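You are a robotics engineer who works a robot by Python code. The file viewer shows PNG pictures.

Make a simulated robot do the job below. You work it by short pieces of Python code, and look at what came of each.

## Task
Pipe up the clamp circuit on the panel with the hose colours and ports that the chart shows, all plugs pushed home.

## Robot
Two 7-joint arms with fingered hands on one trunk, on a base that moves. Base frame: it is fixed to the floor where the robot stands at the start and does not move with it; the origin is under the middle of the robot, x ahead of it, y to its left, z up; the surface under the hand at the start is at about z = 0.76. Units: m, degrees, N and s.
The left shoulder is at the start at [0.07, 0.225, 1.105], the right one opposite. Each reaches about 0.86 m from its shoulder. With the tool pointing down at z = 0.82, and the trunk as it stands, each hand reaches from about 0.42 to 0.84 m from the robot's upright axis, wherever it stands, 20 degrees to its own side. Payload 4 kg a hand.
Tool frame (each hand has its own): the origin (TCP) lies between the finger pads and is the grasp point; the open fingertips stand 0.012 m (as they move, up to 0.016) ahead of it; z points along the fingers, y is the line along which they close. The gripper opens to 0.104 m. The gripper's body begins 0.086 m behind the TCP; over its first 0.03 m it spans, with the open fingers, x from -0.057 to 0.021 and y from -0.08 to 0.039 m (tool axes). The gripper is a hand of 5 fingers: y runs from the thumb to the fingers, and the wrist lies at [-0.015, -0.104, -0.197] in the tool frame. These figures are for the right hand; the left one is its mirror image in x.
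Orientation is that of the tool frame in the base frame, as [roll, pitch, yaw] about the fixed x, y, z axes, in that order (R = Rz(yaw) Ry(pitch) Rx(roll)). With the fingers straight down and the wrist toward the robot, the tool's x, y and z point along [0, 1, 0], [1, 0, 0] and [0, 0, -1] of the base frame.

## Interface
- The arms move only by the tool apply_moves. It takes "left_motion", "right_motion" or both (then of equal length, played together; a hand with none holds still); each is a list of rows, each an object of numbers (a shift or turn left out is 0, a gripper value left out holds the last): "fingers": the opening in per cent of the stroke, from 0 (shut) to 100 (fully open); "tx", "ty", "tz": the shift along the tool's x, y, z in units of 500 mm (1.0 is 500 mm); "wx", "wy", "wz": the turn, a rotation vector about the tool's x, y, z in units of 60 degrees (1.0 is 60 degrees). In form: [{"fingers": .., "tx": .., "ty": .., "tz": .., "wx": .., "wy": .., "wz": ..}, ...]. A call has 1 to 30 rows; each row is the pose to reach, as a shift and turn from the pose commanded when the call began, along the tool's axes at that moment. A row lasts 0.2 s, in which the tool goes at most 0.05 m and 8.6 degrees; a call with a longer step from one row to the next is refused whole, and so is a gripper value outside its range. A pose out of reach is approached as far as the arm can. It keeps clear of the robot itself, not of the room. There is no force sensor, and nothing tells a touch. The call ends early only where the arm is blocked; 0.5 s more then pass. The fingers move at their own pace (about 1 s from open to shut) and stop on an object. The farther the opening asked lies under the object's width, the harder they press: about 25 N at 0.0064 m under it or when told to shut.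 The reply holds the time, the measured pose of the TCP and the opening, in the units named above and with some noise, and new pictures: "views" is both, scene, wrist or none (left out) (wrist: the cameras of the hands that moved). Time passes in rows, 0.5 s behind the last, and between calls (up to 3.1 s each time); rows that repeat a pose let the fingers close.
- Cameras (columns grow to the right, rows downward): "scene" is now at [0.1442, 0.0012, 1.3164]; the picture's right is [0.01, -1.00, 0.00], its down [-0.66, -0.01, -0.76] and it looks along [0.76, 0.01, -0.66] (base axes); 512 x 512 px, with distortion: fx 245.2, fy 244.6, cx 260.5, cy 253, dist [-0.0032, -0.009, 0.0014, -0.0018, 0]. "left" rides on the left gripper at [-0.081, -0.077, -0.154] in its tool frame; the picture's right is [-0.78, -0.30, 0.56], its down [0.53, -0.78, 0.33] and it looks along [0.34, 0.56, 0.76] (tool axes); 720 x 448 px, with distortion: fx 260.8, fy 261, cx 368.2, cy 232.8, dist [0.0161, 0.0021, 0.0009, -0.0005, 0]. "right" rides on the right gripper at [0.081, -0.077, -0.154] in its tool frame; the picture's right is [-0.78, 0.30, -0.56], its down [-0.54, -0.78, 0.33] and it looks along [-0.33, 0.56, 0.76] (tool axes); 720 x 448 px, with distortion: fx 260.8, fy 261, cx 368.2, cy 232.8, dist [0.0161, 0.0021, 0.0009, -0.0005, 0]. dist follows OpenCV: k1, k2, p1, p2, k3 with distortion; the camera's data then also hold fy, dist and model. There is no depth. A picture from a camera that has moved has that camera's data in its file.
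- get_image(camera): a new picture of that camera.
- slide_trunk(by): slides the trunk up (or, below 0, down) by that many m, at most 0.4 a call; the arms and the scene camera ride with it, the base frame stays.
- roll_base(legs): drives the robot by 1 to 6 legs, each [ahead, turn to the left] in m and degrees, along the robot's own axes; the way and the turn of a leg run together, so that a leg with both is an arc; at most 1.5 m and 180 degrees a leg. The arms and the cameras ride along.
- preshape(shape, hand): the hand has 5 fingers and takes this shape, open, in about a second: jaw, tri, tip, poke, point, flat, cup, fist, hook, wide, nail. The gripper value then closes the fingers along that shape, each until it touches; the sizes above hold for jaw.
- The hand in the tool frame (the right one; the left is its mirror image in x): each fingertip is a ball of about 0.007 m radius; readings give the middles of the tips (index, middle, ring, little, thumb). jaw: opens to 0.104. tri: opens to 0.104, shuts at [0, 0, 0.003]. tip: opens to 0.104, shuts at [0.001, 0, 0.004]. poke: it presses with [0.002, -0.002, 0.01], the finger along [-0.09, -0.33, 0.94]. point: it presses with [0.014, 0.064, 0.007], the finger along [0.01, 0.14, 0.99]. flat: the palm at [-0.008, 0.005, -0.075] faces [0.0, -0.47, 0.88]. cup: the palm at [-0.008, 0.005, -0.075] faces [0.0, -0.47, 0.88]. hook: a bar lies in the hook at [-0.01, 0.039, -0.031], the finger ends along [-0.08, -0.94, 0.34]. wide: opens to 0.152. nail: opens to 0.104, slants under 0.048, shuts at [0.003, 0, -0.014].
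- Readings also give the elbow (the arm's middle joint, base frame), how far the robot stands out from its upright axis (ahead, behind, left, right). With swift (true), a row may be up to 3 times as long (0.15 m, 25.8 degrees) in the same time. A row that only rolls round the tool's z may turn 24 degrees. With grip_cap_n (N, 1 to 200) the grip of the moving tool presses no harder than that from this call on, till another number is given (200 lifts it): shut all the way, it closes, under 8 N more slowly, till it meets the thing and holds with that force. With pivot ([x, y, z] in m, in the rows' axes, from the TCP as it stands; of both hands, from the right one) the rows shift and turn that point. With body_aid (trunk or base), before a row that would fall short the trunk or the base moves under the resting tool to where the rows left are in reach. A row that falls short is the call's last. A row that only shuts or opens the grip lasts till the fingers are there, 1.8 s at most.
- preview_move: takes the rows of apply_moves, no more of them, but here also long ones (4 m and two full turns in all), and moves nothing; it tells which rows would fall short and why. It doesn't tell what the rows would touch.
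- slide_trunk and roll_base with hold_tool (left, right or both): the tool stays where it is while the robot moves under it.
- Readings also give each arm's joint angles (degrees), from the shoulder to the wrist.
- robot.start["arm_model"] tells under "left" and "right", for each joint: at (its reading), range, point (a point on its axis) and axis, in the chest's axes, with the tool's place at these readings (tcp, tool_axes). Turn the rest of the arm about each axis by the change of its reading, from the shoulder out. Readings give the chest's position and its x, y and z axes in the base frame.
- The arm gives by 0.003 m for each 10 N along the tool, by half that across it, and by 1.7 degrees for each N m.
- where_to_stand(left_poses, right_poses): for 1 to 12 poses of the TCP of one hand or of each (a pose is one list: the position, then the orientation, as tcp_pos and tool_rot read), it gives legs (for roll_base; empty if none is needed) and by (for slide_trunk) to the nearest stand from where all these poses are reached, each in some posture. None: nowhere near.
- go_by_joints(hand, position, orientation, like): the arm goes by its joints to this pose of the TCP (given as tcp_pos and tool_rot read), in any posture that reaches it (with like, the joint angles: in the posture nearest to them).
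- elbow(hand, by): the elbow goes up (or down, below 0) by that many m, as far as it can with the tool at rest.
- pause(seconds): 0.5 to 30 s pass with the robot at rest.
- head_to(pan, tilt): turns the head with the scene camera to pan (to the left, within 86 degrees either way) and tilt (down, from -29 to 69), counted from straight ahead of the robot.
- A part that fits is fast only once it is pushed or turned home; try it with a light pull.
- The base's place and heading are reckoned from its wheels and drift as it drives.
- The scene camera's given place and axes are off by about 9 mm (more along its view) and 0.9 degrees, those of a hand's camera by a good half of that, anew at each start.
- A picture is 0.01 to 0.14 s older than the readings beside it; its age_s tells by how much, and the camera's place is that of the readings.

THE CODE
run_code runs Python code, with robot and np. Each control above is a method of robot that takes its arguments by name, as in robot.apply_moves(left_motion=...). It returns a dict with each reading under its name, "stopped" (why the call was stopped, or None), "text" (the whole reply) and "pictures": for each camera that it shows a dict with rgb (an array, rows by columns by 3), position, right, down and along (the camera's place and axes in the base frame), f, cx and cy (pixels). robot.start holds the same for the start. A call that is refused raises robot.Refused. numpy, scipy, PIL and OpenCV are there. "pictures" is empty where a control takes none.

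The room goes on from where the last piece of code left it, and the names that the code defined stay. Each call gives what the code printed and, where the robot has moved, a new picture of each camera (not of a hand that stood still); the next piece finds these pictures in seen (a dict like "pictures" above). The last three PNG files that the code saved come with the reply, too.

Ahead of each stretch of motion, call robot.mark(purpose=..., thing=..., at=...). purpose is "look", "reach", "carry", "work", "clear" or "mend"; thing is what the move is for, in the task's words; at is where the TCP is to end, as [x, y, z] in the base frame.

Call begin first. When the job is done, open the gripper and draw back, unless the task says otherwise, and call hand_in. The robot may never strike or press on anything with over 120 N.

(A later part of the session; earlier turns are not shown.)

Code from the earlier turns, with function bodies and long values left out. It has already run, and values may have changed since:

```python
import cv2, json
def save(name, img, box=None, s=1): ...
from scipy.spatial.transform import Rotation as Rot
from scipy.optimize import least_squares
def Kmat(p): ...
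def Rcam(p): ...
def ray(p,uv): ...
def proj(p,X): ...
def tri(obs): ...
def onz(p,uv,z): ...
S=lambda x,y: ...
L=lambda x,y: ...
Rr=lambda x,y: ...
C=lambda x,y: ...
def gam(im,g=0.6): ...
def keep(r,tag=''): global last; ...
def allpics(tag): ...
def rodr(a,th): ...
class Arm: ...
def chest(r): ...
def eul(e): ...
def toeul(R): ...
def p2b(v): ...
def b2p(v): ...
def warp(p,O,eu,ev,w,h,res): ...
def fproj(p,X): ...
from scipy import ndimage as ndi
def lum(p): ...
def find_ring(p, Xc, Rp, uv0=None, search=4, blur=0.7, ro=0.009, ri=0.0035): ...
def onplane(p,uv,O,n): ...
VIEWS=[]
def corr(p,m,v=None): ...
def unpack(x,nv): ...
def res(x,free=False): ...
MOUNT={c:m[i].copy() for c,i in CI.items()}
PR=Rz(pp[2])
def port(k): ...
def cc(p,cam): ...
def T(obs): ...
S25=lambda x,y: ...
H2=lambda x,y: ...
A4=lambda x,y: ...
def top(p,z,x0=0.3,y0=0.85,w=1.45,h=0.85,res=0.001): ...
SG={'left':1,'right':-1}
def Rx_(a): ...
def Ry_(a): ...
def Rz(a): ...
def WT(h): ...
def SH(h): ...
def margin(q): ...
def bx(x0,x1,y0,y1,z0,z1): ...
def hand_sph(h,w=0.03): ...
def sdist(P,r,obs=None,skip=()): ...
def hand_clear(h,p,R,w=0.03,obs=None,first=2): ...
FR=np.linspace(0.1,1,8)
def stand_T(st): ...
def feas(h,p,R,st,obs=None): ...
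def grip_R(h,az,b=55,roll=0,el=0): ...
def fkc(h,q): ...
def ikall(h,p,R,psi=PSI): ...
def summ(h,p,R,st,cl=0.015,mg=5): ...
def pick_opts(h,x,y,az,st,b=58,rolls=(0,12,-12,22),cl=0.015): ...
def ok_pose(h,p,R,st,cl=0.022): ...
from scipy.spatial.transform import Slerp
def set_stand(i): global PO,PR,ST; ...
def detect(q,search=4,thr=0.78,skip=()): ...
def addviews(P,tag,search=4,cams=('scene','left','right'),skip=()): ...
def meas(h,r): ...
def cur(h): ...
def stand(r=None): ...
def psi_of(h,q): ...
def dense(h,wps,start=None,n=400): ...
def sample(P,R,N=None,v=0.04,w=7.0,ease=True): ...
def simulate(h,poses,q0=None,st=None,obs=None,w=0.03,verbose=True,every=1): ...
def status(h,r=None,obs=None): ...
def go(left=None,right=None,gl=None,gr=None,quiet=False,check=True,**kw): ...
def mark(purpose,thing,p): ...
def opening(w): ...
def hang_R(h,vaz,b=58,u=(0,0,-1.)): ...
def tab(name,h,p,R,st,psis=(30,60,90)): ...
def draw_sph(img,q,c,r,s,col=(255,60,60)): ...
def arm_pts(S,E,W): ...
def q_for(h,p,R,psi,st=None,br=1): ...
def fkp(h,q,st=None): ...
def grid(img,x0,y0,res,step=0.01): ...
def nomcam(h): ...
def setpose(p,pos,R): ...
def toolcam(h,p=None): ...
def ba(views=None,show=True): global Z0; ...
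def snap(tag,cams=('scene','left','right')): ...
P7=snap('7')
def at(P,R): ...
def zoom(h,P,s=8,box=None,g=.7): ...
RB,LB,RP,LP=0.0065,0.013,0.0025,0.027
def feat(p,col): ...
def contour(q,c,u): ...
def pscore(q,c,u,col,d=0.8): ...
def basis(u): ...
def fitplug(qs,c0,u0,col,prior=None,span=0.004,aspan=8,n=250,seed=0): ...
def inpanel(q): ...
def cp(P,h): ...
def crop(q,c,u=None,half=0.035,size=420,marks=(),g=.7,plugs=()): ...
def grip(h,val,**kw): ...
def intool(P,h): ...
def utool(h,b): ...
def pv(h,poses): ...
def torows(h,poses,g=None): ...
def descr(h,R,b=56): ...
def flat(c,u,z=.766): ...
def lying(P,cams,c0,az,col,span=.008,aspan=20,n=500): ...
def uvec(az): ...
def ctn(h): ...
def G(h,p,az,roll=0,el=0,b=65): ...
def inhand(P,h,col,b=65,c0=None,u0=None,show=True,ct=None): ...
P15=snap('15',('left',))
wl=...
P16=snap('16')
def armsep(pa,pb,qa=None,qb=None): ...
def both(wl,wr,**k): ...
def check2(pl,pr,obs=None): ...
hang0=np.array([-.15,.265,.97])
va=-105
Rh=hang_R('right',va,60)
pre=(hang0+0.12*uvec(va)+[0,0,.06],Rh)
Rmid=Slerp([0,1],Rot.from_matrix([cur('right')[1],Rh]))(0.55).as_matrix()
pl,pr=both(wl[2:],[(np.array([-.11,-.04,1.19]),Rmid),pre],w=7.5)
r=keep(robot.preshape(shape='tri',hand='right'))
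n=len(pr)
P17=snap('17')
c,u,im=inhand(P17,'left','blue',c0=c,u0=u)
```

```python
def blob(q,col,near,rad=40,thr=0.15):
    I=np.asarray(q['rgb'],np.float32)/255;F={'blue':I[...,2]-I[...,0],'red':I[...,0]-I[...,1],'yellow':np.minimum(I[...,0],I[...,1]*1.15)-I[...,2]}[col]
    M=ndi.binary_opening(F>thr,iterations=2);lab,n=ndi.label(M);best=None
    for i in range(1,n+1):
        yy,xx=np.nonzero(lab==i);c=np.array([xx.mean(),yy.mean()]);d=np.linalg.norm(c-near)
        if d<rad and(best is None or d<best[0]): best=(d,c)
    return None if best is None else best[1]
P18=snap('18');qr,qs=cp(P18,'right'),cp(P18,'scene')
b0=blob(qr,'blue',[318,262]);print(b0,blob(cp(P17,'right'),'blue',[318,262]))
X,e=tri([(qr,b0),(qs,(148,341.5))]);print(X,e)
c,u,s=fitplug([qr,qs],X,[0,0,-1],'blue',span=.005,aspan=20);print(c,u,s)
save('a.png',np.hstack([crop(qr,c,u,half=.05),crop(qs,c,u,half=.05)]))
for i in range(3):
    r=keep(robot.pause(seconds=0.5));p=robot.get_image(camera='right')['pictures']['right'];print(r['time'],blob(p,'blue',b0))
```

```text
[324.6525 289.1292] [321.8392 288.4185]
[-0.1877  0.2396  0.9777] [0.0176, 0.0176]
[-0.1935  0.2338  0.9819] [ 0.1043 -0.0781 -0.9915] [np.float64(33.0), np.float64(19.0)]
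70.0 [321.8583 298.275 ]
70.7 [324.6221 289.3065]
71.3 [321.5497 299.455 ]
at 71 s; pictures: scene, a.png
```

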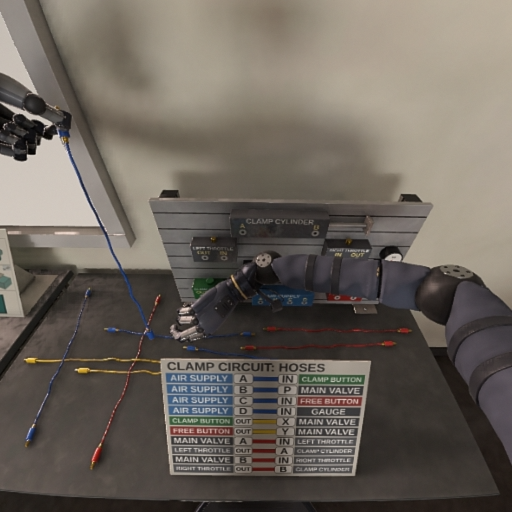

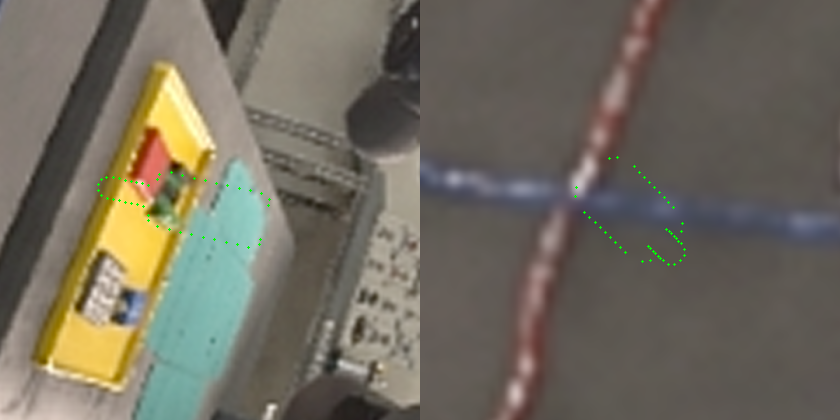

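```python
def blob(q,col,near,rad=40,thr=0.1,op=2):
    I=np.asarray(q['rgb'],np.float32)/255;R,G_,B=I[...,0],I[...,1],I[...,2]
    F={'blue':np.minimum(B-R,(B-G_)*1.6),'red':R-np.maximum(G_,B)-.05,'yellow':np.minimum(R,G_*1.15)-B-.1}[col]
    M=ndi.binary_opening(F>thr,iterations=op);lab,n=ndi.label(M);best=None
    for i in range(1,n+1):
        yy,xx=np.nonzero(lab==i);c=np.array([xx.mean(),yy.mean()]);d=np.linalg.norm(c-near)
        if d<rad and(best is None or d<best[0]): best=(d,c,len(xx))
    return None if best is None else np.r_[best[1],best[2]]
ims=[];tr=[]
for i in range(6):
    r=keep(robot.pause(seconds=0.5));p=robot.get_image(camera='right')['pictures']['right'];s_=robot.get_image(camera='scene')['pictures']['scene']
    print(r['time'],p['age_s'],blob(p,'blue',[318,280],60));ims.append(np.vstack([cv2.resize(gam(p['rgb'],.7)[220:340,270:390],None,fx=2,fy=2),cv2.resize(gam(s_['rgb'],.7)[305:365,120:180],None,fx=4,fy=4)]))
save('a.png',np.hstack(ims))
```

```text
75.0 0.036 [298.1157 312.3134 268.    ]
75.7 0.042 [291.9337 315.2892 332.    ]
76.4 0.022 [299.537  307.8171 257.    ]
77.1 0.035 [295.7458 307.796  299.    ]
77.8 0.048 [296.4296 308.4838 277.    ]
78.3 0.025 [296.3571 308.3107 280.    ]
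at 78 s; pictures: scene, a.png
```

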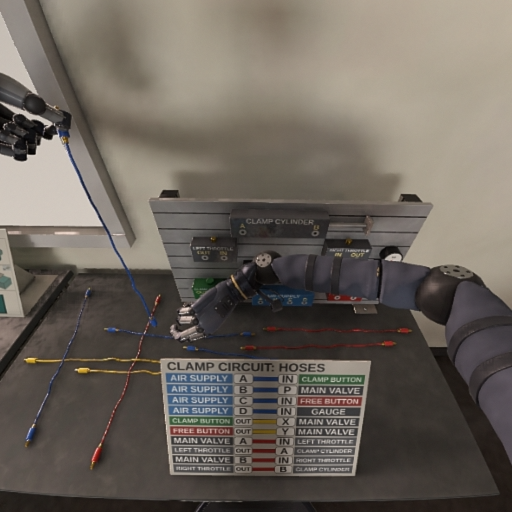

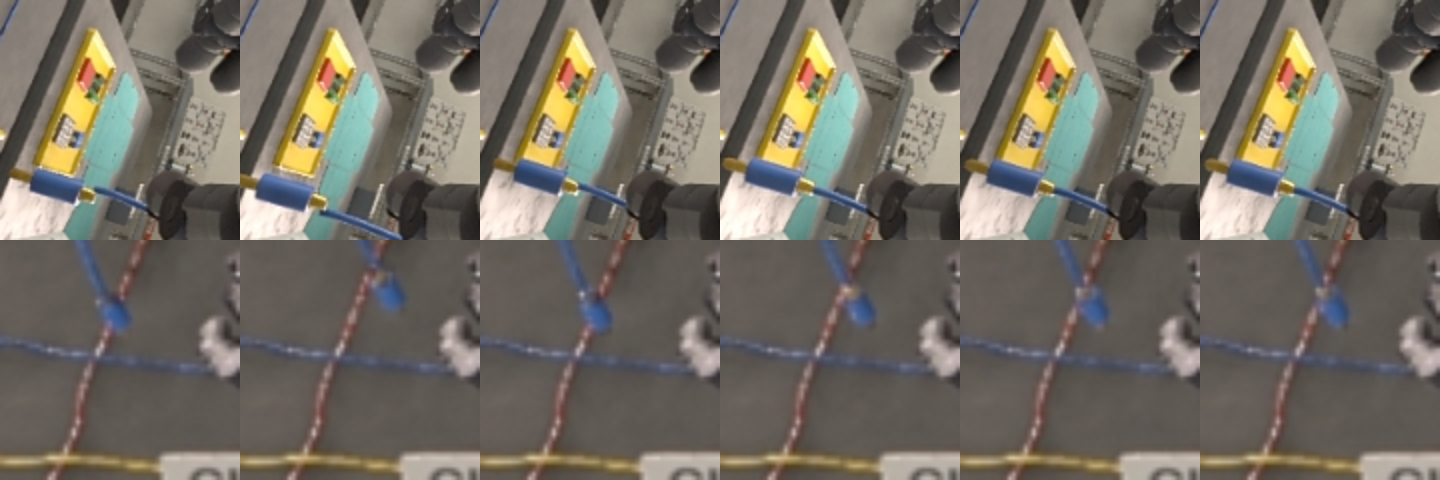

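```python
P18=snap('18');qr,qs=cp(P18,'right'),cp(P18,'scene')
b0=blob(qr,'blue',[296,308]);b1=blob(qs,'blue',[153,322],op=1);print(b0,b1)
X,e=tri([(qr,b0[:2]),(qs,b1[:2])]);print(X,e)
c,u,s=fitplug([qr,qs],X,[0,0,-1],'blue',span=.004,aspan=15);print(c,u,s)
c1,u1,s=fitplug([qr],c,u,'blue',span=.002,aspan=5);print(c1,u1,s)
cl,ul,im=inhand(P18,'left','blue',b=115)
print('left plug',cur('left')[1]@cl+cur('left')[0],cur('left')[1]@ul)
save('a.png',np.hstack([crop(qr,c,u,half=.04),crop(qs,c,u,half=.04),im]))
```

```text
[296.3763 308.2939 279.    ] [153.3171 322.1951  41.    ]
[-0.1474  0.2436  0.9647] [0.0017, 0.0017]
[-0.146   0.2429  0.9667] [ 0.0159 -0.2119 -0.9772] [np.float64(66.0), np.float64(26.0)]
[-0.1456  0.2515  0.9643] [ 0.0005 -0.1192 -0.9929] [np.float64(68.0)]
left in hand c [ -5.6  -2.5 -11.4] b 111.0 yaw -0.9 tip px [399.6 245.5] centre px [374.9 268.4] 59.0
left plug [-0.1167  0.2561  1.4109] [0.4742 0.1365 0.8698]
at 78 s; pictures: a.png
```

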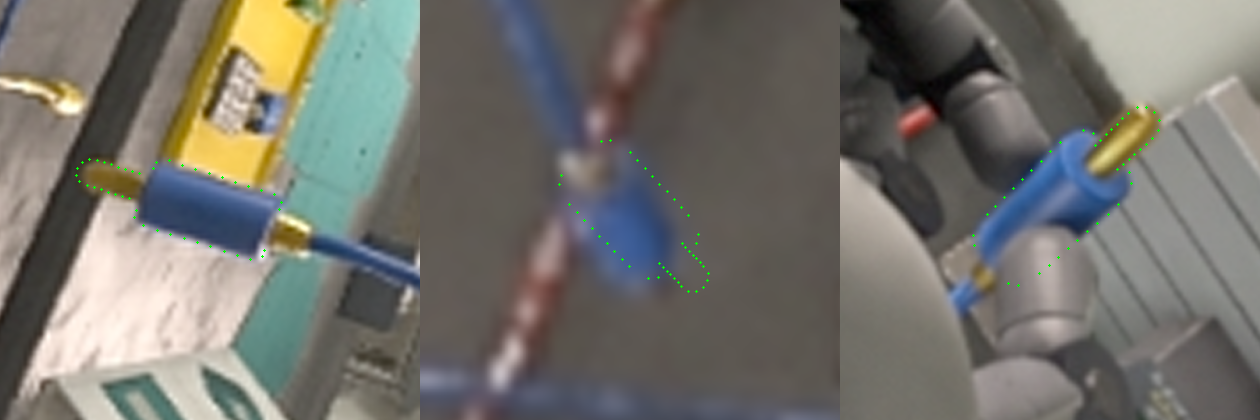

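```python
def refine(P,cam,search=3,skip=(),sp=.0012,sr=.002,show=True):
    """camera in the panel frame, its pose refined on the port rings it sees"""
    p=P[cam];det=detect(cc(p,cam),search,thr=0.84,skip=skip)
    if len(det)<1:
        if show: print(cam,'no rings')
        return cp(P,cam)
    Xs=p2b(np.array([port(k) for k in det]));uv=np.array([d[0] for d in det.values()])
    f=lambda v:np.r_[v/np.array([sp]*3+[sr]*3),((fproj(corr(p,MOUNT[cam],v),Xs)-uv)/0.2).ravel()]
    s=least_squares(f,np.zeros(6),x_scale=.001,loss='soft_l1',f_scale=2)
    if show: print(cam,list(det),'shift',(s.x[:3]@PR*1e3).round(1),np.degrees(s.x[3:]@PR).round(2),'res',np.abs(s.fun[6:]*.2).max().round(2))
    p['_det']=det;return inpanel(corr(p,MOUNT[cam],s.x))
qs=refine(P18,'scene')
c,u,s=fitplug([qr,qs],[-.146,.247,.966],[0,-.05,-1],'blue',span=.003,aspan=10);print(c,u,s)
def tri_pose(h,c,u,va,b=57,ahead=0.004):
    R=hang_R(h,va,b,u);return (np.asarray(c)-ahead*np.asarray(u)-R@np.array([0,0,-.001]),R)
uu=u*.5+np.array([0,0,-.5]);uu/=np.linalg.norm(uu)
g=tri_pose('right',c,uu,va);pre=(g[0]+0.035*uvec(va)+[0,0,.008],g[1]);print(hand_clear('right',*g))
mark('reach','hanging plug of the blue hose',g[0])
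pr=sample(*dense('right',[pre]),v=.03);simulate('right',pr,every=9);go(right=pr)
P19=snap('19');qr2=cp(P19,'right');qs2=refine(P19,'scene')
c,u,s=fitplug([qr,qs,qr2],c,u,'blue',span=.003,aspan=10);print(c,u,s)
c1,u1,s=fitplug([qr2],c,u,'blue',span=.002,aspan=5);print(c1,u1,s)
save('a.png',np.hstack([crop(qr2,c,u,half=.05),crop(qs2,c,u,half=.06)]))
```

```text
scene ['CA', 'CB', 'LO', 'LI', 'FO'] shift [-0.3  0.2  0.1] [-0.    0.03  0.01] res 0.06
[-0.146   0.2436  0.9665] [ 0.0171 -0.2188 -0.9756] [np.float64(66.0), np.float64(25.0)]
(np.float64(0.04218292252333215), 'lt', np.int64(19))
0 [-0.178  0.156  1.024] q [ 74.  13. -97.  81. -36.  45.  26.] psi 88 mg 36 arm 95 hand 28 chart step 3
4 [-0.155  0.211  0.978] q [ 73.  -2. -98.  60. -40.  51.  30.] psi 88 mg 21 arm 74 hand 37 chart step 3
right at [-0.1549  0.2109  0.9778] err [-0.8 -1.3  0.7] [-0.1  0.3  0.2] q [  74.   -2. -100.   61.  -37.   51.   29.] psi 91 arm 73 cyl w 0.0341 z 1.302 t 79.6
scene ['CA', 'CB', 'LO', 'RO', 'GI'] shift [-0.3  0.3  0. ] [-0.01  0.02  0.02] res 0.05
[-0.1455  0.2443  0.9667] [ 0.0474 -0.173  -0.9838] [np.float64(61.0), np.float64(22.0), np.float64(54.0)]
[-0.1457  0.2503  0.9652] [ 0.0773 -0.4145 -0.9067] [np.float64(59.0)]
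at 80 s; pictures: scene, right, a.png
```

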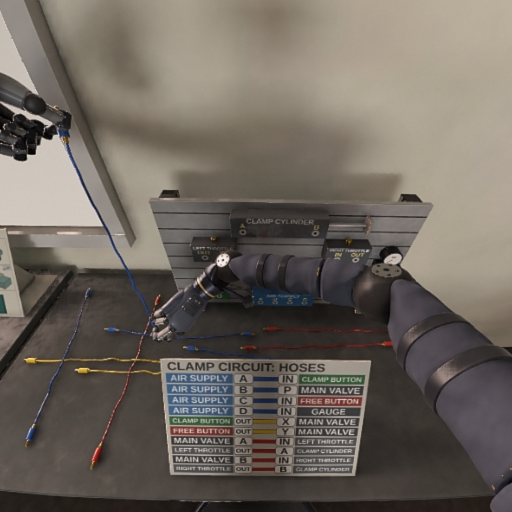

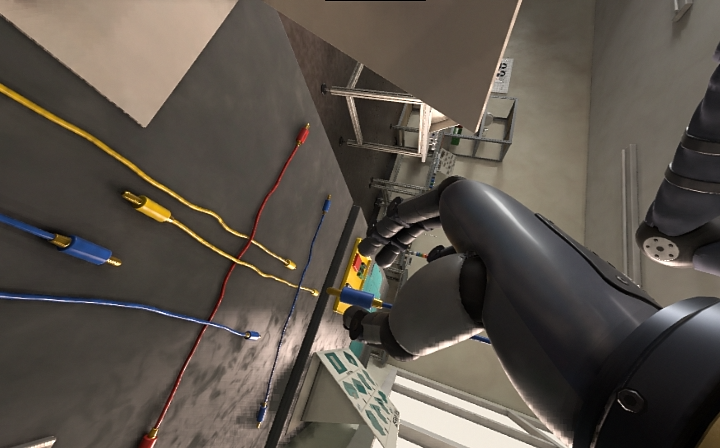

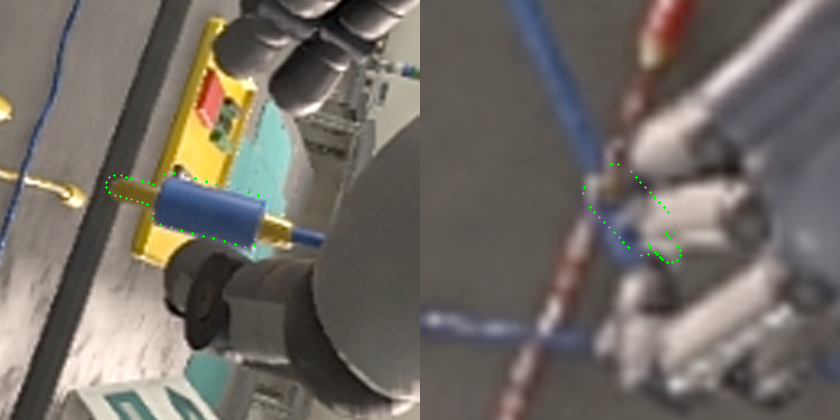

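```python
g=tri_pose('right',[-.1458,.2483,.9657],np.array([.04,-.08,-.996]),va)
go(right=sample(*dense('right',[g]),v=.015))
P20=snap('20',('right',))
r=keep(robot.apply_moves(right_motion=[{'fingers':0}]*5,grip_cap_n=8));print(r['right_grip_width'],r['right_fingertips']);status('right')
P21=snap('21')
def inhand3(P,h,col,b=57,c0=None,u0=None,show=True,span=.004):
    q=intool(P,h);u0=utool(h,b) if u0 is None else u0;c0=np.array([0,0,-.001])+.004*u0 if c0 is None else c0
    ft=np.array(last[h+'_fingertips']);ym=(ft[4,1]+(ft[0,1]+ft[1,1])/2)/2
    c,u,s=fitplug([q],c0,u0,col,prior=lambda c,u:((c[1]-ym)/1.5e-3)**2+(u[1]/.1)**2,aspan=15,span=span)
    if show: print(h,'in hand c',(c*1000).round(1),'b %.1f yaw %.1f'%(np.degrees(np.arctan2(abs(u[0]),u[2])),np.degrees(np.arcsin(u[1]))),'tip px',fproj(q,c+LP*u)[0].round(1),'centre px',fproj(q,c)[0].round(1),float(s[0]))
    return c,u,crop(q,c,u)
cr,ur,im=inhand3(P21,'right','blue')
save('a.png',np.hstack([zoom('right',P20,4.2),im,crop(cp(P21,'scene'),g[0],half=.06)]))
```

```text
right at [-0.1457  0.2494  0.9691] err [-0.2 -1.2 -0. ] [-0.4  0.2  0.1] q [ 68. -10. -93.  48. -45.  55.  27.] psi 81 arm 71 cyl w 0.0341 z 1.306 t 81.2
0.0 [[0.0088, 0.0016, 0.0043], [-0.0091, 0.0045, 0.0017], [-0.0238, -0.0068, -0.0634], [-0.036, -0.0069, -0.0682], [0.0002, -0.0057, 0.0026]]
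right at [-0.1457  0.2494  0.9691] err [-0.1 -1.3 -0. ] [-0.4  0.2  0.1] q [ 68. -10. -93.  48. -45.  55.  27.] psi 81 arm 71 cyl w 0.0000 z 1.306 t 83.5
right in hand c [  9.9  -2.1 -13.9] b 59.9 yaw -6.8 tip px [325.5 263.7] centre px [366.6 271.9] 52.0
at 84 s; pictures: scene, right, a.png
```

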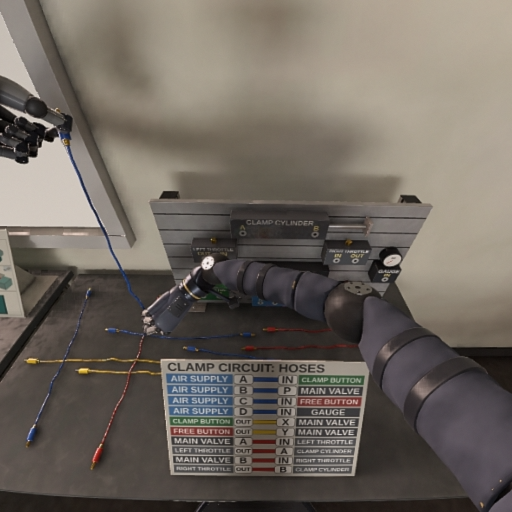

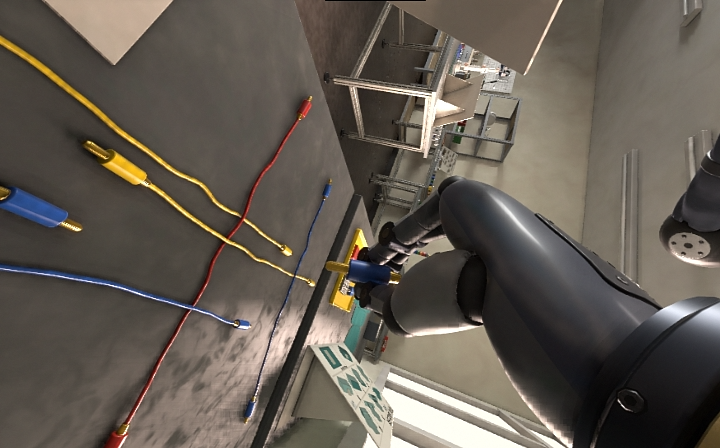

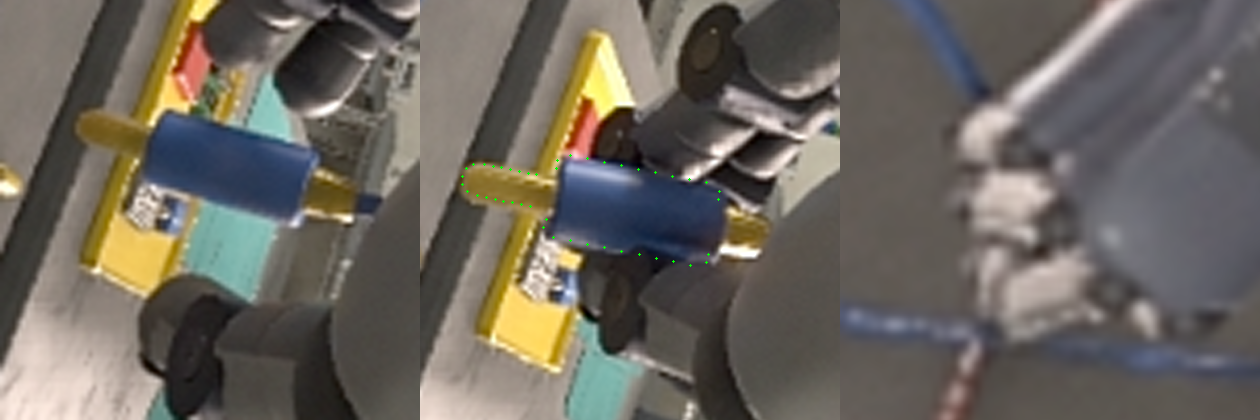

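```python
q=intool(P20,'right');u0=utool('right',57)
for dz in(0,.006,.012):
    c0=np.array([.003,0,.001])-dz*np.array([-.33,.42,.8]);c,u,s=fitplug([q],c0,u0,'blue',span=.004,aspan=15);print((c*1e3).round(1),u,s)
pR,RR=cur('right');print(RR@c+pR,RR@u)
c2,u2,s=fitplug([cp(P20,'right'),qr2,qr],RR@c+pR,RR@u,'blue',span=.004,aspan=15);print(c2,u2,s)
save('a.png',np.hstack([zoom('right',P20,7,(310,225,420,335),.5),zoom('right',P21,7,(310,225,420,335),.5)]))
save('b.png',cv2.resize(gam(P21['left']['rgb'],.6)[330:448,260:440],None,fx=6,fy=6,interpolation=cv2.INTER_CUBIC))
```

```text
[ 4.5 -1.9 -3.6] [0.8234 0.0008 0.5674] [np.float64(42.0)]
[ 4.5 -1.9 -3.6] [0.8231 0.0012 0.568 ] [np.float64(42.0)]
[ 4.5 -1.9 -3.6] [0.8233 0.0009 0.5676] [np.float64(42.0)]
[-0.1452  0.2435  0.9678] [ 0.0463 -0.0532 -0.9975]
[-0.1456  0.2462  0.9662] [ 0.0355 -0.055  -0.9979] [np.float64(40.0), np.float64(56.0), np.float64(64.0)]
at 84 s; pictures: a.png, b.png
```

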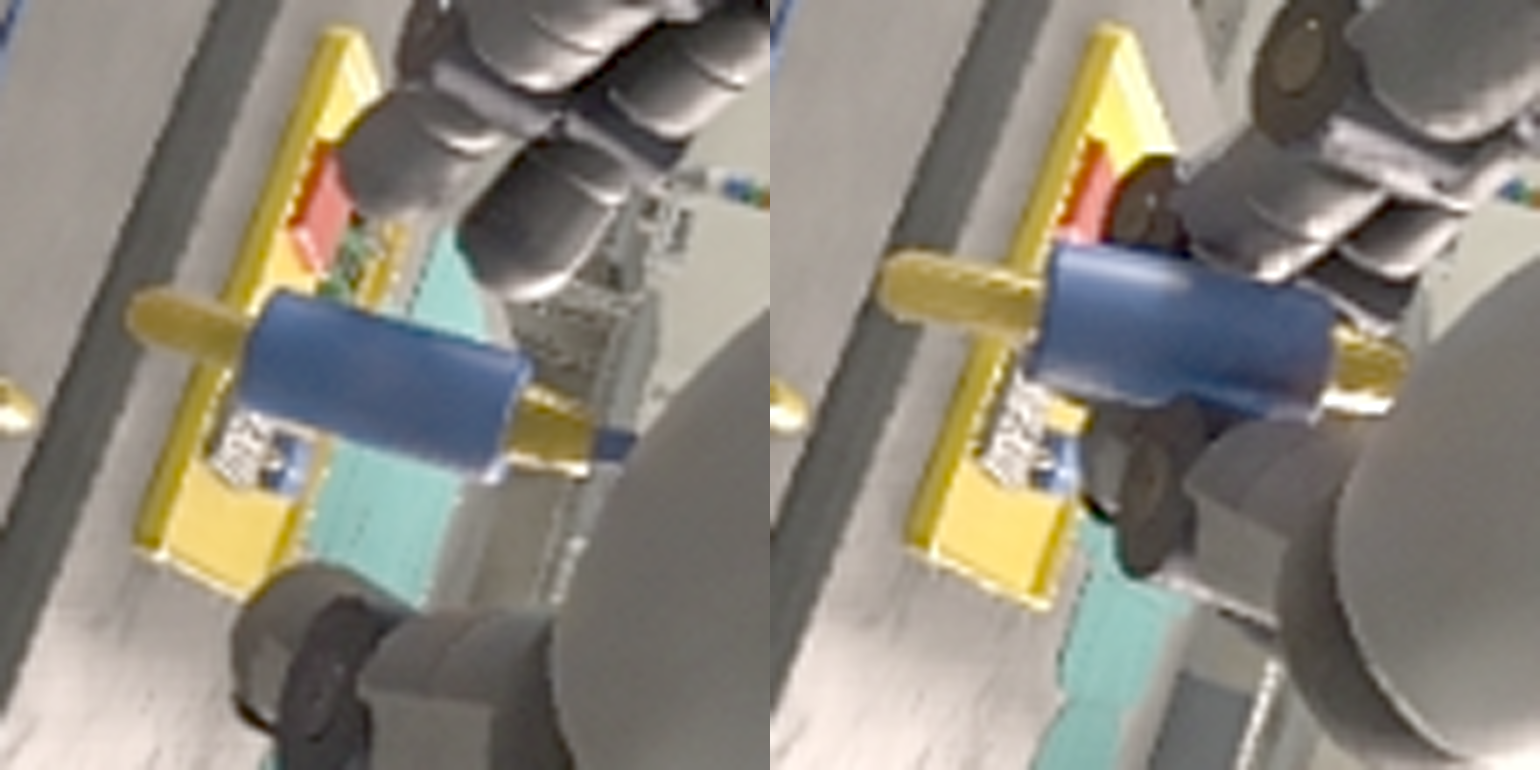

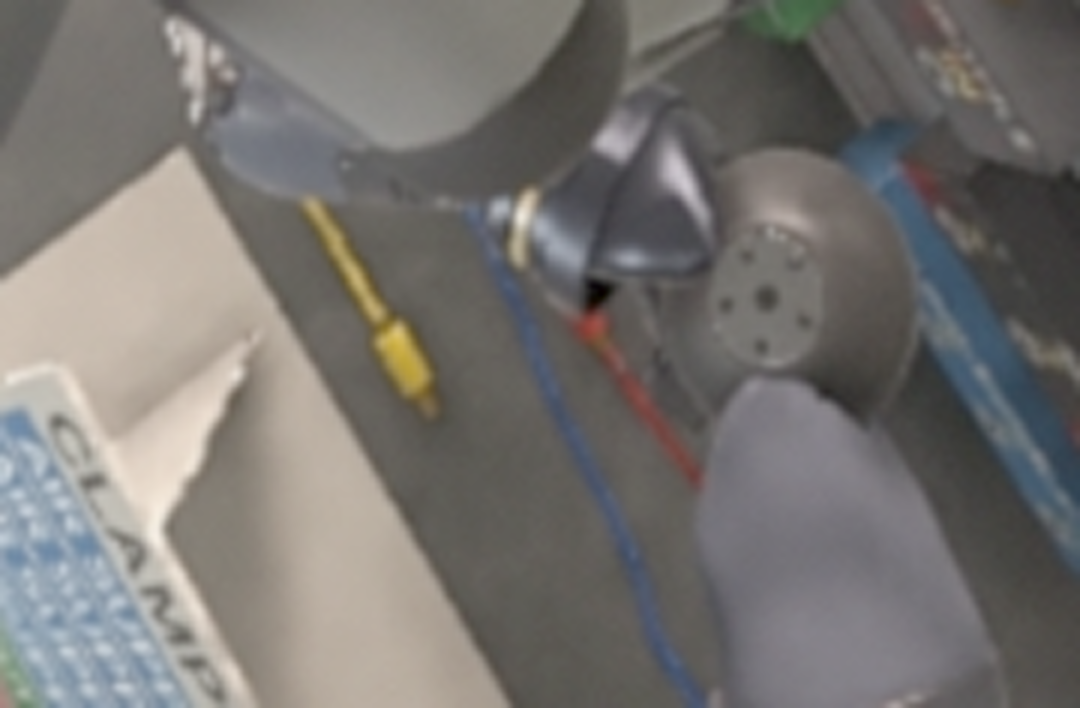

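```python
def tri_pose(h,c,u,va,b=57,ahead=0.003):
    u=np.asarray(u,float);u=u/np.linalg.norm(u);R=hang_R(h,va,b,u);return (np.asarray(c)-ahead*u-R@np.array([0,0,.0036]),R)
g=tri_pose('right',[-.1456,.2452,.9664],[.036,-.055,-.998],va)
mark('mend','hanging plug of the blue hose',g[0])
p0,R0=cur('right');go(right=[(p0,R0)]*2+sample(*dense('right',[g]),v=.005),gr=opening(.03))
for i in range(4):
    r=keep(robot.pause(seconds=1.9));P=snap('22',('right','scene'));print(r['time'],blob(P['right'],'blue',[365,280]),r['right_grip_width'])
q=intool(P,'right');c,u,s=fitplug([q],[.0025,0,.005],utool('right',57),'blue',span=.003,aspan=8);print((c*1e3).round(1),u,s,r['right_fingertips'])
save('a.png',np.hstack([crop(q,c,u),crop(q,np.array([.0025,0,.0052]),utool('right',57))]))
```

```text
right at [-0.1466  0.2426  0.9715] err [-0.5 -1.6  0.4] [-0.2 -0.1 -0. ] q [ 68.  -7. -93.  52. -45.  54.  26.] psi 80 arm 72 lt w 0.0298 z 1.306 t 86.0
87.9 [360.0357 281.1817 589.    ] 0.0298
89.8 [360.0284 281.2559 598.    ] 0.0298
91.7 [360.1895 281.3399 612.    ] 0.0298
93.6 [360.1074 281.2    605.    ] 0.0298
[ 3.1 -1.2  4.9] [ 0.8926 -0.0307  0.4498] [np.float64(29.0)] [[0.0083, 0.0226, 0.0036], [-0.0092, 0.0219, 0.0045], [-0.0245, -0.0067, -0.0557], [-0.0362, -0.0082, -0.0618], [0.0007, -0.0232, 0.0029]]
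at 94 s; pictures: scene, right, a.png
```

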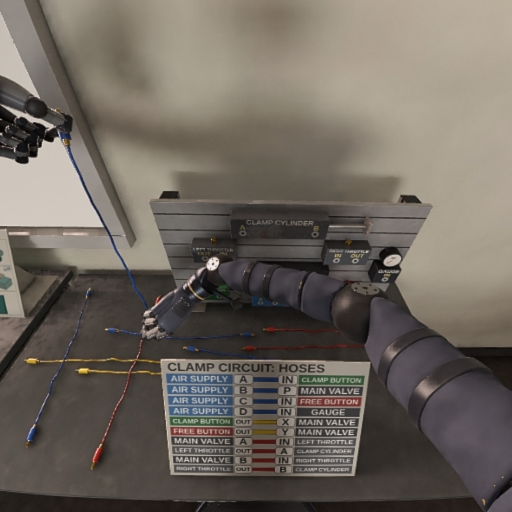

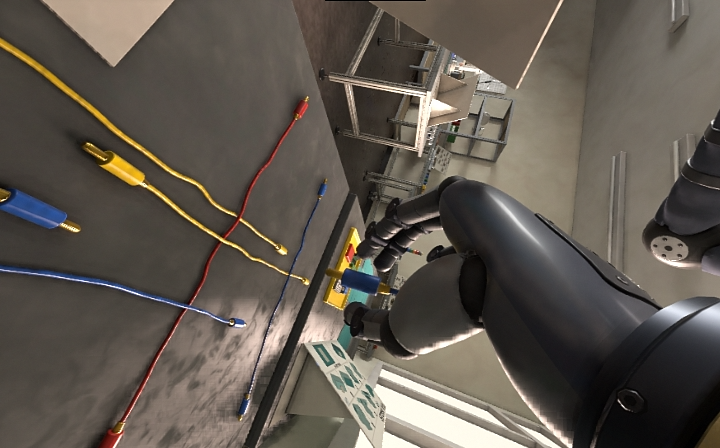

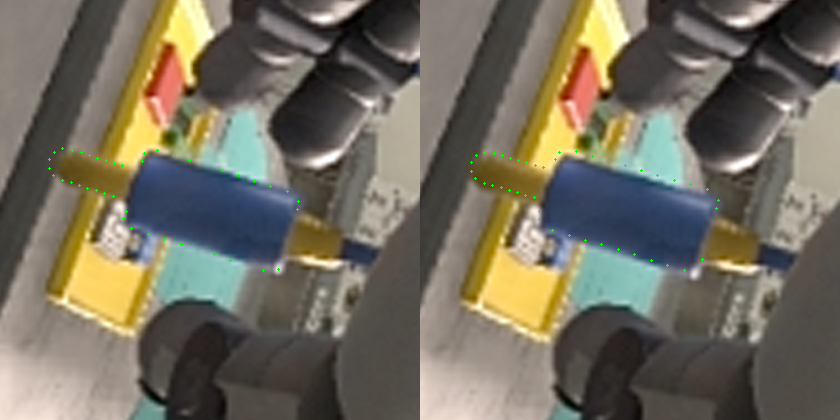

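```python
r=keep(robot.apply_moves(right_motion=[{'fingers':0}]*5,grip_cap_n=5));print(r['right_grip_width'],r['right_fingertips'],r['time'])
P23=snap('23');cr,ur,im=inhand3(P23,'right','blue',c0=np.array([.003,0,.004]))
r=keep(robot.pause(seconds=1));print(r['right_grip_width'],r['right_fingertips'],r['time'])
P24=snap('24');cr,ur,im2=inhand3(P24,'right','blue',c0=cr,u0=ur)
save('a.png',np.hstack([im,im2,zoom('right',P24,4.2,g=.45)]))
```

```text
0.0045 [[0.0094, 0.0084, 0.0047], [-0.0091, 0.0073, 0.0052], [-0.0249, -0.0072, -0.0628], [-0.0353, -0.0065, -0.0686], [0.0, -0.0143, 0.0029]] 95.6
right in hand c [ 2.2 -2.1  5.9] b 52.0 yaw -1.9 tip px [324.2 275. ] centre px [359.7 283.2] 28.0
0.0045 [[0.0094, 0.0084, 0.0047], [-0.0091, 0.0073, 0.0052], [-0.0252, -0.0056, -0.0633], [-0.0358, -0.006, -0.0691], [0.0, -0.0143, 0.0029]] 96.6
right in hand c [ 2.1 -2.1  5.8] b 52.5 yaw -2.3 tip px [324.1 275.1] centre px [359.8 283.1] 29.0
at 97 s; pictures: scene, right, a.png
```

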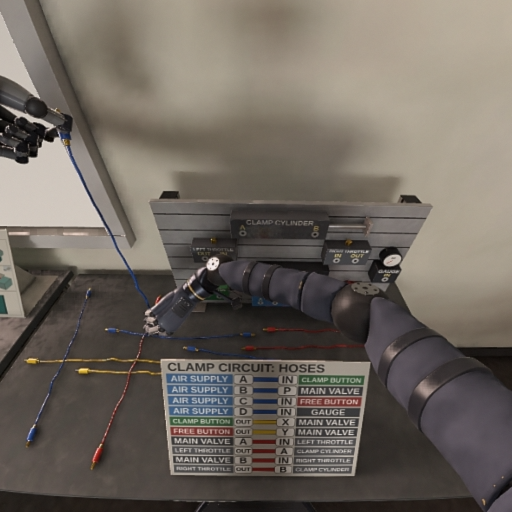

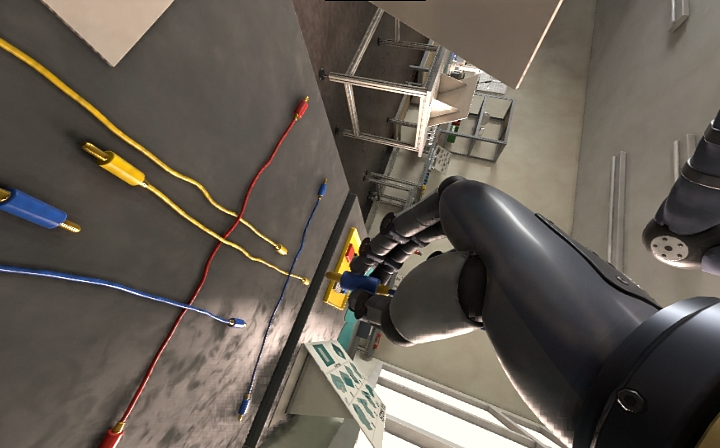

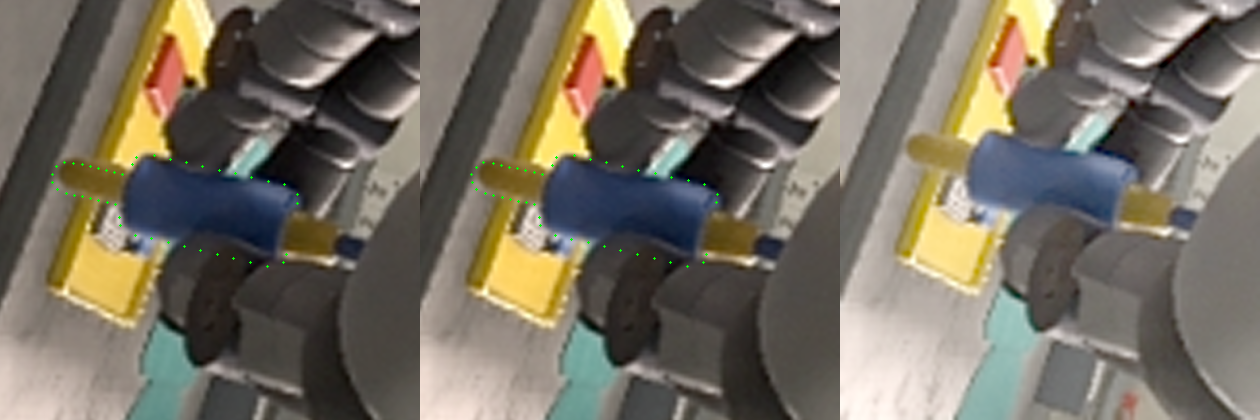

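```python
HELD={'right':(cr,ur),'left':(cl,ul)}
def plugpose(h,P,az=0,roll=25,el=0,held=None):
    """hand pose that puts the held plug's centre at P, its axis at az/el"""
    c,u=held or HELD[h];ty=np.array([0,1.,0]);ty=ty-u*(ty@u);ty/=np.linalg.norm(ty);v=SG[h]*np.cross(u,ty)
    Mt=np.c_[u,np.cross(v,u),v];R=Rz(np.radians(az))@Ry_(-np.radians(el))@Rx_(-SG[h]*np.radians(roll))@Mt.T
    return np.asarray(P,float)-R@c,R
print(np.abs(plugpose('right',[0,0,0],held=(np.zeros(3),utool('right',55)))[1]-grip_R('right',0,55,25)).max(),np.abs(plugpose('left',[0,0,0],held=(np.zeros(3),utool('left',55)))[1]-grip_R('left',0,55,25)).max())
def mid(a,b,f,dp=(0,0,0)): return (a[0]*(1-f)+b[0]*f+np.array(dp),Slerp([0,1],Rot.from_matrix([a[1],b[1]]))(f).as_matrix())
def camat(h,pose):
    t,R=nomcam(h);return corr(setpose(P7[h],pose[0]+pose[1]@t,pose[1]@R),MOUNT[h])
tr_=plugpose('right',port('SA')+[-.042,0,.035],roll=27)
tl_=G('left',[-.12,.20,.88],-55,30,0)
q=camat('left',tl_);print('obs cam',q['position'],fproj(q,port('SA')),np.linalg.norm(q['position']-port('SA')))
pl,pr=both([mid(cur('left'),tl_,.5,(0,.07,-.03)),tl_],[mid(cur('right'),tr_,.5,(-.02,0,.04)),tr_],v=.035,w=7);check2(pl,pr);pv('left',pl);pv('right',pr)
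print('max span',max(np.linalg.norm(a[0]-b[0]) for a,b in zip(pl,pr)))
simulate('right',pr,every=4);simulate('left',pl,every=4);
```

```text
0.0 0.0
obs cam [-0.1075  0.2022  1.0543] [[686.9502 191.766 ]] 0.32456309307443043
left n 19 min mg 8 arm 106 hand 82 minq6 30 end q [  86.   50. -130.   99. -121.   30.  -61.]
right n 19 min mg 16 arm 56 hand 32 minq6 55 end q [  67.    9. -103.   81. -141.   83.   18.]
sep 133
left hand would fall short: row 18, 19 (row 18: the arm would meet the other arm; short by 0.009 m and 1.0 degrees; the last pose is in reach with the trunk moved by -0.05 m; with body_aid the robot looks for a place from which the rows are in reach)
every row is in reach
max span 0.4183475497646175
0 [-0.146  0.237  0.971] q [ 68.  -7. -92.  51. -47.  55.  26.] psi 80 mg 16 arm 70 hand 46 lt step 2
4 [-0.137  0.179  0.971] q [ 76.  -3. -97.  61. -62.  61.  29.] psi 88 mg 20 arm 71 hand 49 cyl step 6
8 [-0.119  0.116  0.969] q [ 78.   0. -96.  70. -84.  72.  31.] psi 88 mg 23 arm 89 hand 33 cyl step 5
12 [-0.094  0.053  0.949] q [  77.    4.  -97.   79. -106.   81.   27.] psi 88 mg 27 arm 116 hand 34 cyl step 6
16 [-0.058 -0.011  0.9  ] q [  70.    8. -102.   81. -134.   84.   20.] psi 88 mg 30 arm 76 hand 47 cyl step 7
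18 [-0.047 -0.027  0.885] q [  67.    9. -103.   81. -141.   83.   18.] psi 88 mg 23 arm 56 hand 46 sup step 3
0 [-0.114  0.257  1.388] q [ 112.   64.  -68.  116. -101.  102.  -43.] psi 72 mg 13 arm 242 hand 231 panel step 3
4 [-0.115  0.285  1.27 ] q [ 107.   78.  -83.  124. -103.   83.  -53.] psi 80 mg 32 arm 276 hand 165 panel step 10
8 [-0.118  0.293  1.14 ] q [ 130.   80. -131.  123. -108.   59.  -60.] psi 96 mg 16 arm 297 hand 151 panel step 9
12 [-0.12   0.275  1.011] q [ 114.   70. -139.  115. -115.   39.  -63.] psi 112 mg 8 arm 224 hand 141 chart step 6
16 [-0.123  0.212  0.896] q [  91.   54. -132.  103. -121.   31.  -60.] psi 120 mg 15 arm 130 hand 95 lt step 6
18 [-0.124  0.193  0.868] q [  86.   50. -130.   99. -121.   30.  -61.] psi 120 mg 17 arm 106 hand 82 lt step 2
at 97 s; pictures: scene
```

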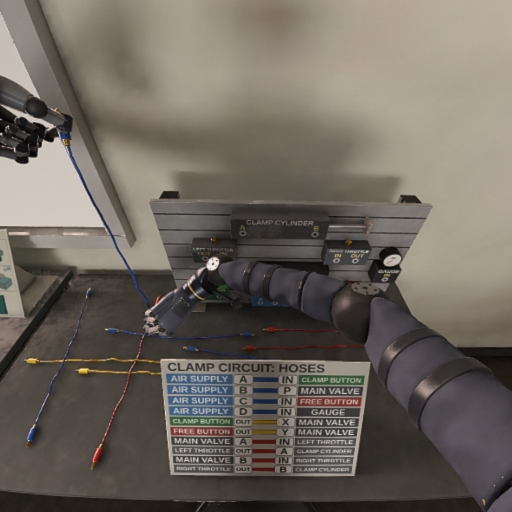

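```python
tl_=G('left',[-.105,.185,.865],-65,25,18)
q=camat('left',tl_);print('obs cam',q['position'],fproj(q,port('SA')),np.linalg.norm(q['position']-port('SA')))
pl,pr=both([mid(cur('left'),tl_,.55,(-.01,.07,-.04)),tl_],[mid(cur('right'),tr_,.55,(-.02,-.01,.04)),tr_],v=.035,w=7);check2(pl,pr)
mark('carry','blue plug to air supply A',port('SA')+[-.02,0,0])
ok=go(left=pl,right=pr)
P25=snap('25');cr2,ur2,im=inhand3(P25,'right','blue',c0=cr,u0=ur);cl,ul,im2=inhand(P25,'left','blue',c0=cl,u0=ul)
save('a.png',np.hstack([im,im2]))
```

```text
obs cam [-0.1291  0.2277  1.0328] [[571.2699 188.5817]] 0.33792819938654733
left n 19 min mg 7 arm 117 hand 62 minq6 6 end q [  74.   52. -123.   92. -142.    6.  -56.]
right n 19 min mg 16 arm 56 hand 31 minq6 55 end q [  67.    9. -103.   81. -141.   83.   18.]
sep 154
left at [-0.1072  0.1754  0.8538] err [-0.4  0.5 -1.1] [-0.1 -0.   0.1] q [  63.   56. -106.   92. -118.   13.  -88.] psi 109 arm 118 chart w 0.0069 z 1.301 t 100.9
right at [-0.0473 -0.0272  0.885 ] err [-0.1 -1.6  0.3] [-0.   0.1 -0. ] q [  80.    5. -120.   82. -128.   74.   28.] psi 109 arm 61 chart w 0.0045 z 1.301 t 100.9
right in hand c [ 2.1 -2.2  7.1] b 48.8 yaw 2.2 tip px [324.9 274.2] centre px [358.9 283.6] 46.0
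left in hand c [ -6.2  -3.8 -11.5] b 110.4 yaw 0.2 tip px [401.1 246.2] centre px [376.1 269.8] 43.0
at 101 s; pictures: scene, right, left, a.png
```

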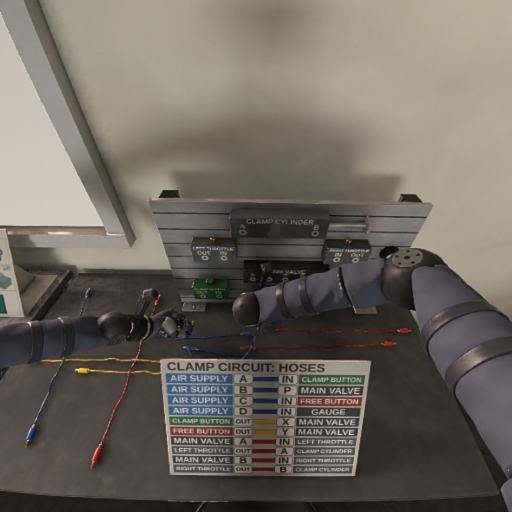

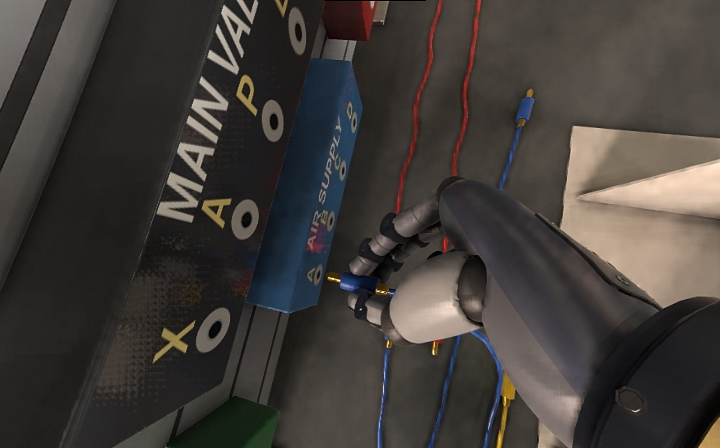

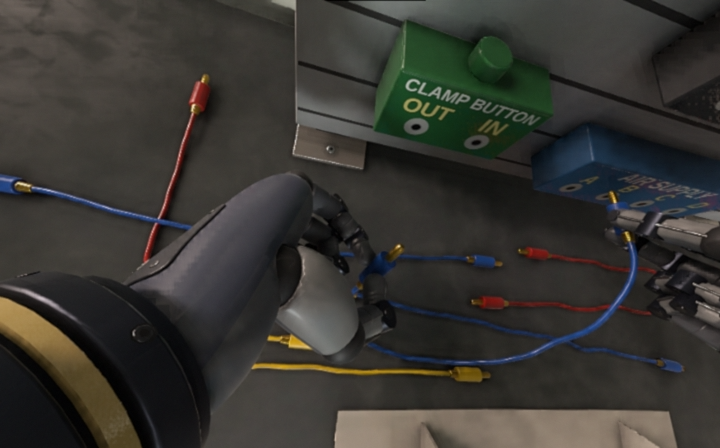

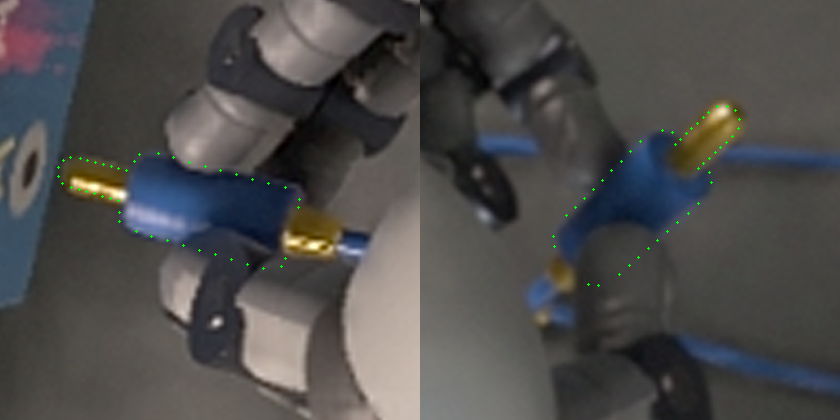

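```python
addviews(P25,'25',search=5,cams=('left','right'))
for V in VIEWS[-2:]: print({k:(round(v[1],2),(v[0]-fproj(cc(V['p'],V['cam']),p2b(port(k)))[0]).round(1)) for k,v in V['det'].items()})
ba()
def ringpts(k,n=24):
    t=np.linspace(0,2*np.pi,n,endpoint=False);return np.vstack([port(k)+r_*np.c_[0*t,np.cos(t),np.sin(t)] for r_ in(.009,.0035)])
def measure(P,h,k,col,skip=(),span=.003,cams=None,half=.04,show=True):
    o='left' if h=='right' else 'right';cams=cams or(h,o);qs=[refine(P,c_,skip=skip,show=show) for c_ in cams]
    p,R=cur(h);c0,u0=HELD[h];c0=R@c0+p;u0=R@u0;ty=R[:,1]
    c,u,s=fitplug(qs,c0,u0,col,span=span,aspan=8,prior=lambda c,u:((u-u0)**2).sum()/.15**2)
    tip=c+LP*u;d=tip-port(k)
    print('tip-port mm',(d*1e3).round(1),'az %.1f el %.1f'%(np.degrees(np.arctan2(u[1],u[0])),np.degrees(np.arcsin(u[2]))),'vs held',((tip-c0-LP*u0)*1e3).round(1),[float(x) for x in s])
    im=np.hstack([crop(q,tip,half=half,marks=[ringpts(k)],plugs=[(c,u)],size=520) for q in qs])
    return c,u,im,qs
def sethold(h,c,u): p,R=cur(h);HELD[h]=(R.T@(c-p),R.T@u)
c,u,im,qs=measure(P25,'right','SA','blue');save('a.png',im)
save('b.png',np.hstack([crop(qs[0],port(k),half=.014,marks=[ringpts(k)],size=300) for k in('X','MA')]+[crop(qs[1],port(k),half=.014,marks=[ringpts(k)],size=300) for k in('GO','SA')]))
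```

```text
25 left 4; 25 right 6; {'GO': (0.89, array([ 0. , -1.3])), 'GI': (0.94, array([-0.5, -1.1])), 'SA': (0.89, array([-1., -1.])), 'SC': (0.83, array([-1.4, -0.8]))}
{'MA': (0.85, array([-4.2,  2.6])), 'P': (0.85, array([-4. ,  1.7])), 'SA': (0.86, array([-2.1,  1.5])), 'SB': (0.84, array([-1.9,  1.1])), 'SC': (0.84, array([-1.7,  1.2])), 'SD': (0.82, array([-1.6,  1. ]))}
ba med 0.22 out 2/468 Z0 0.8480 stand [ 0.6971 -0.0581] -14.73 tips [ 1.8 -0.  -2.2  0.1 -2.  -0.   0.8  0.7]
  scene [-1.3 -0.7 -0.6] [-0.71  0.24 -0.88]
  left [-6.2  4.   1.7] [-0.74  0.1  -0.5 ]
  right [0.2 0.5 4.6] [-0.28  0.13  0.37]
right ['MA', 'P', 'SA', 'SB', 'SC', 'SD'] shift [-0.4 -1.1 -0.7] [-0.05 -0.02  0.02] res 0.19
left ['GO', 'GI', 'SA', 'SC'] shift [-0.8  0.4  0.6] [-0.05  0.01  0.02] res 0.15
tip-port mm [-16.1  -3.2  31.5] az -1.7 el -8.1 vs held [-0.3 -2.9 -3.4] [45.0, 39.0]
at 101 s; pictures: a.png, b.png
```

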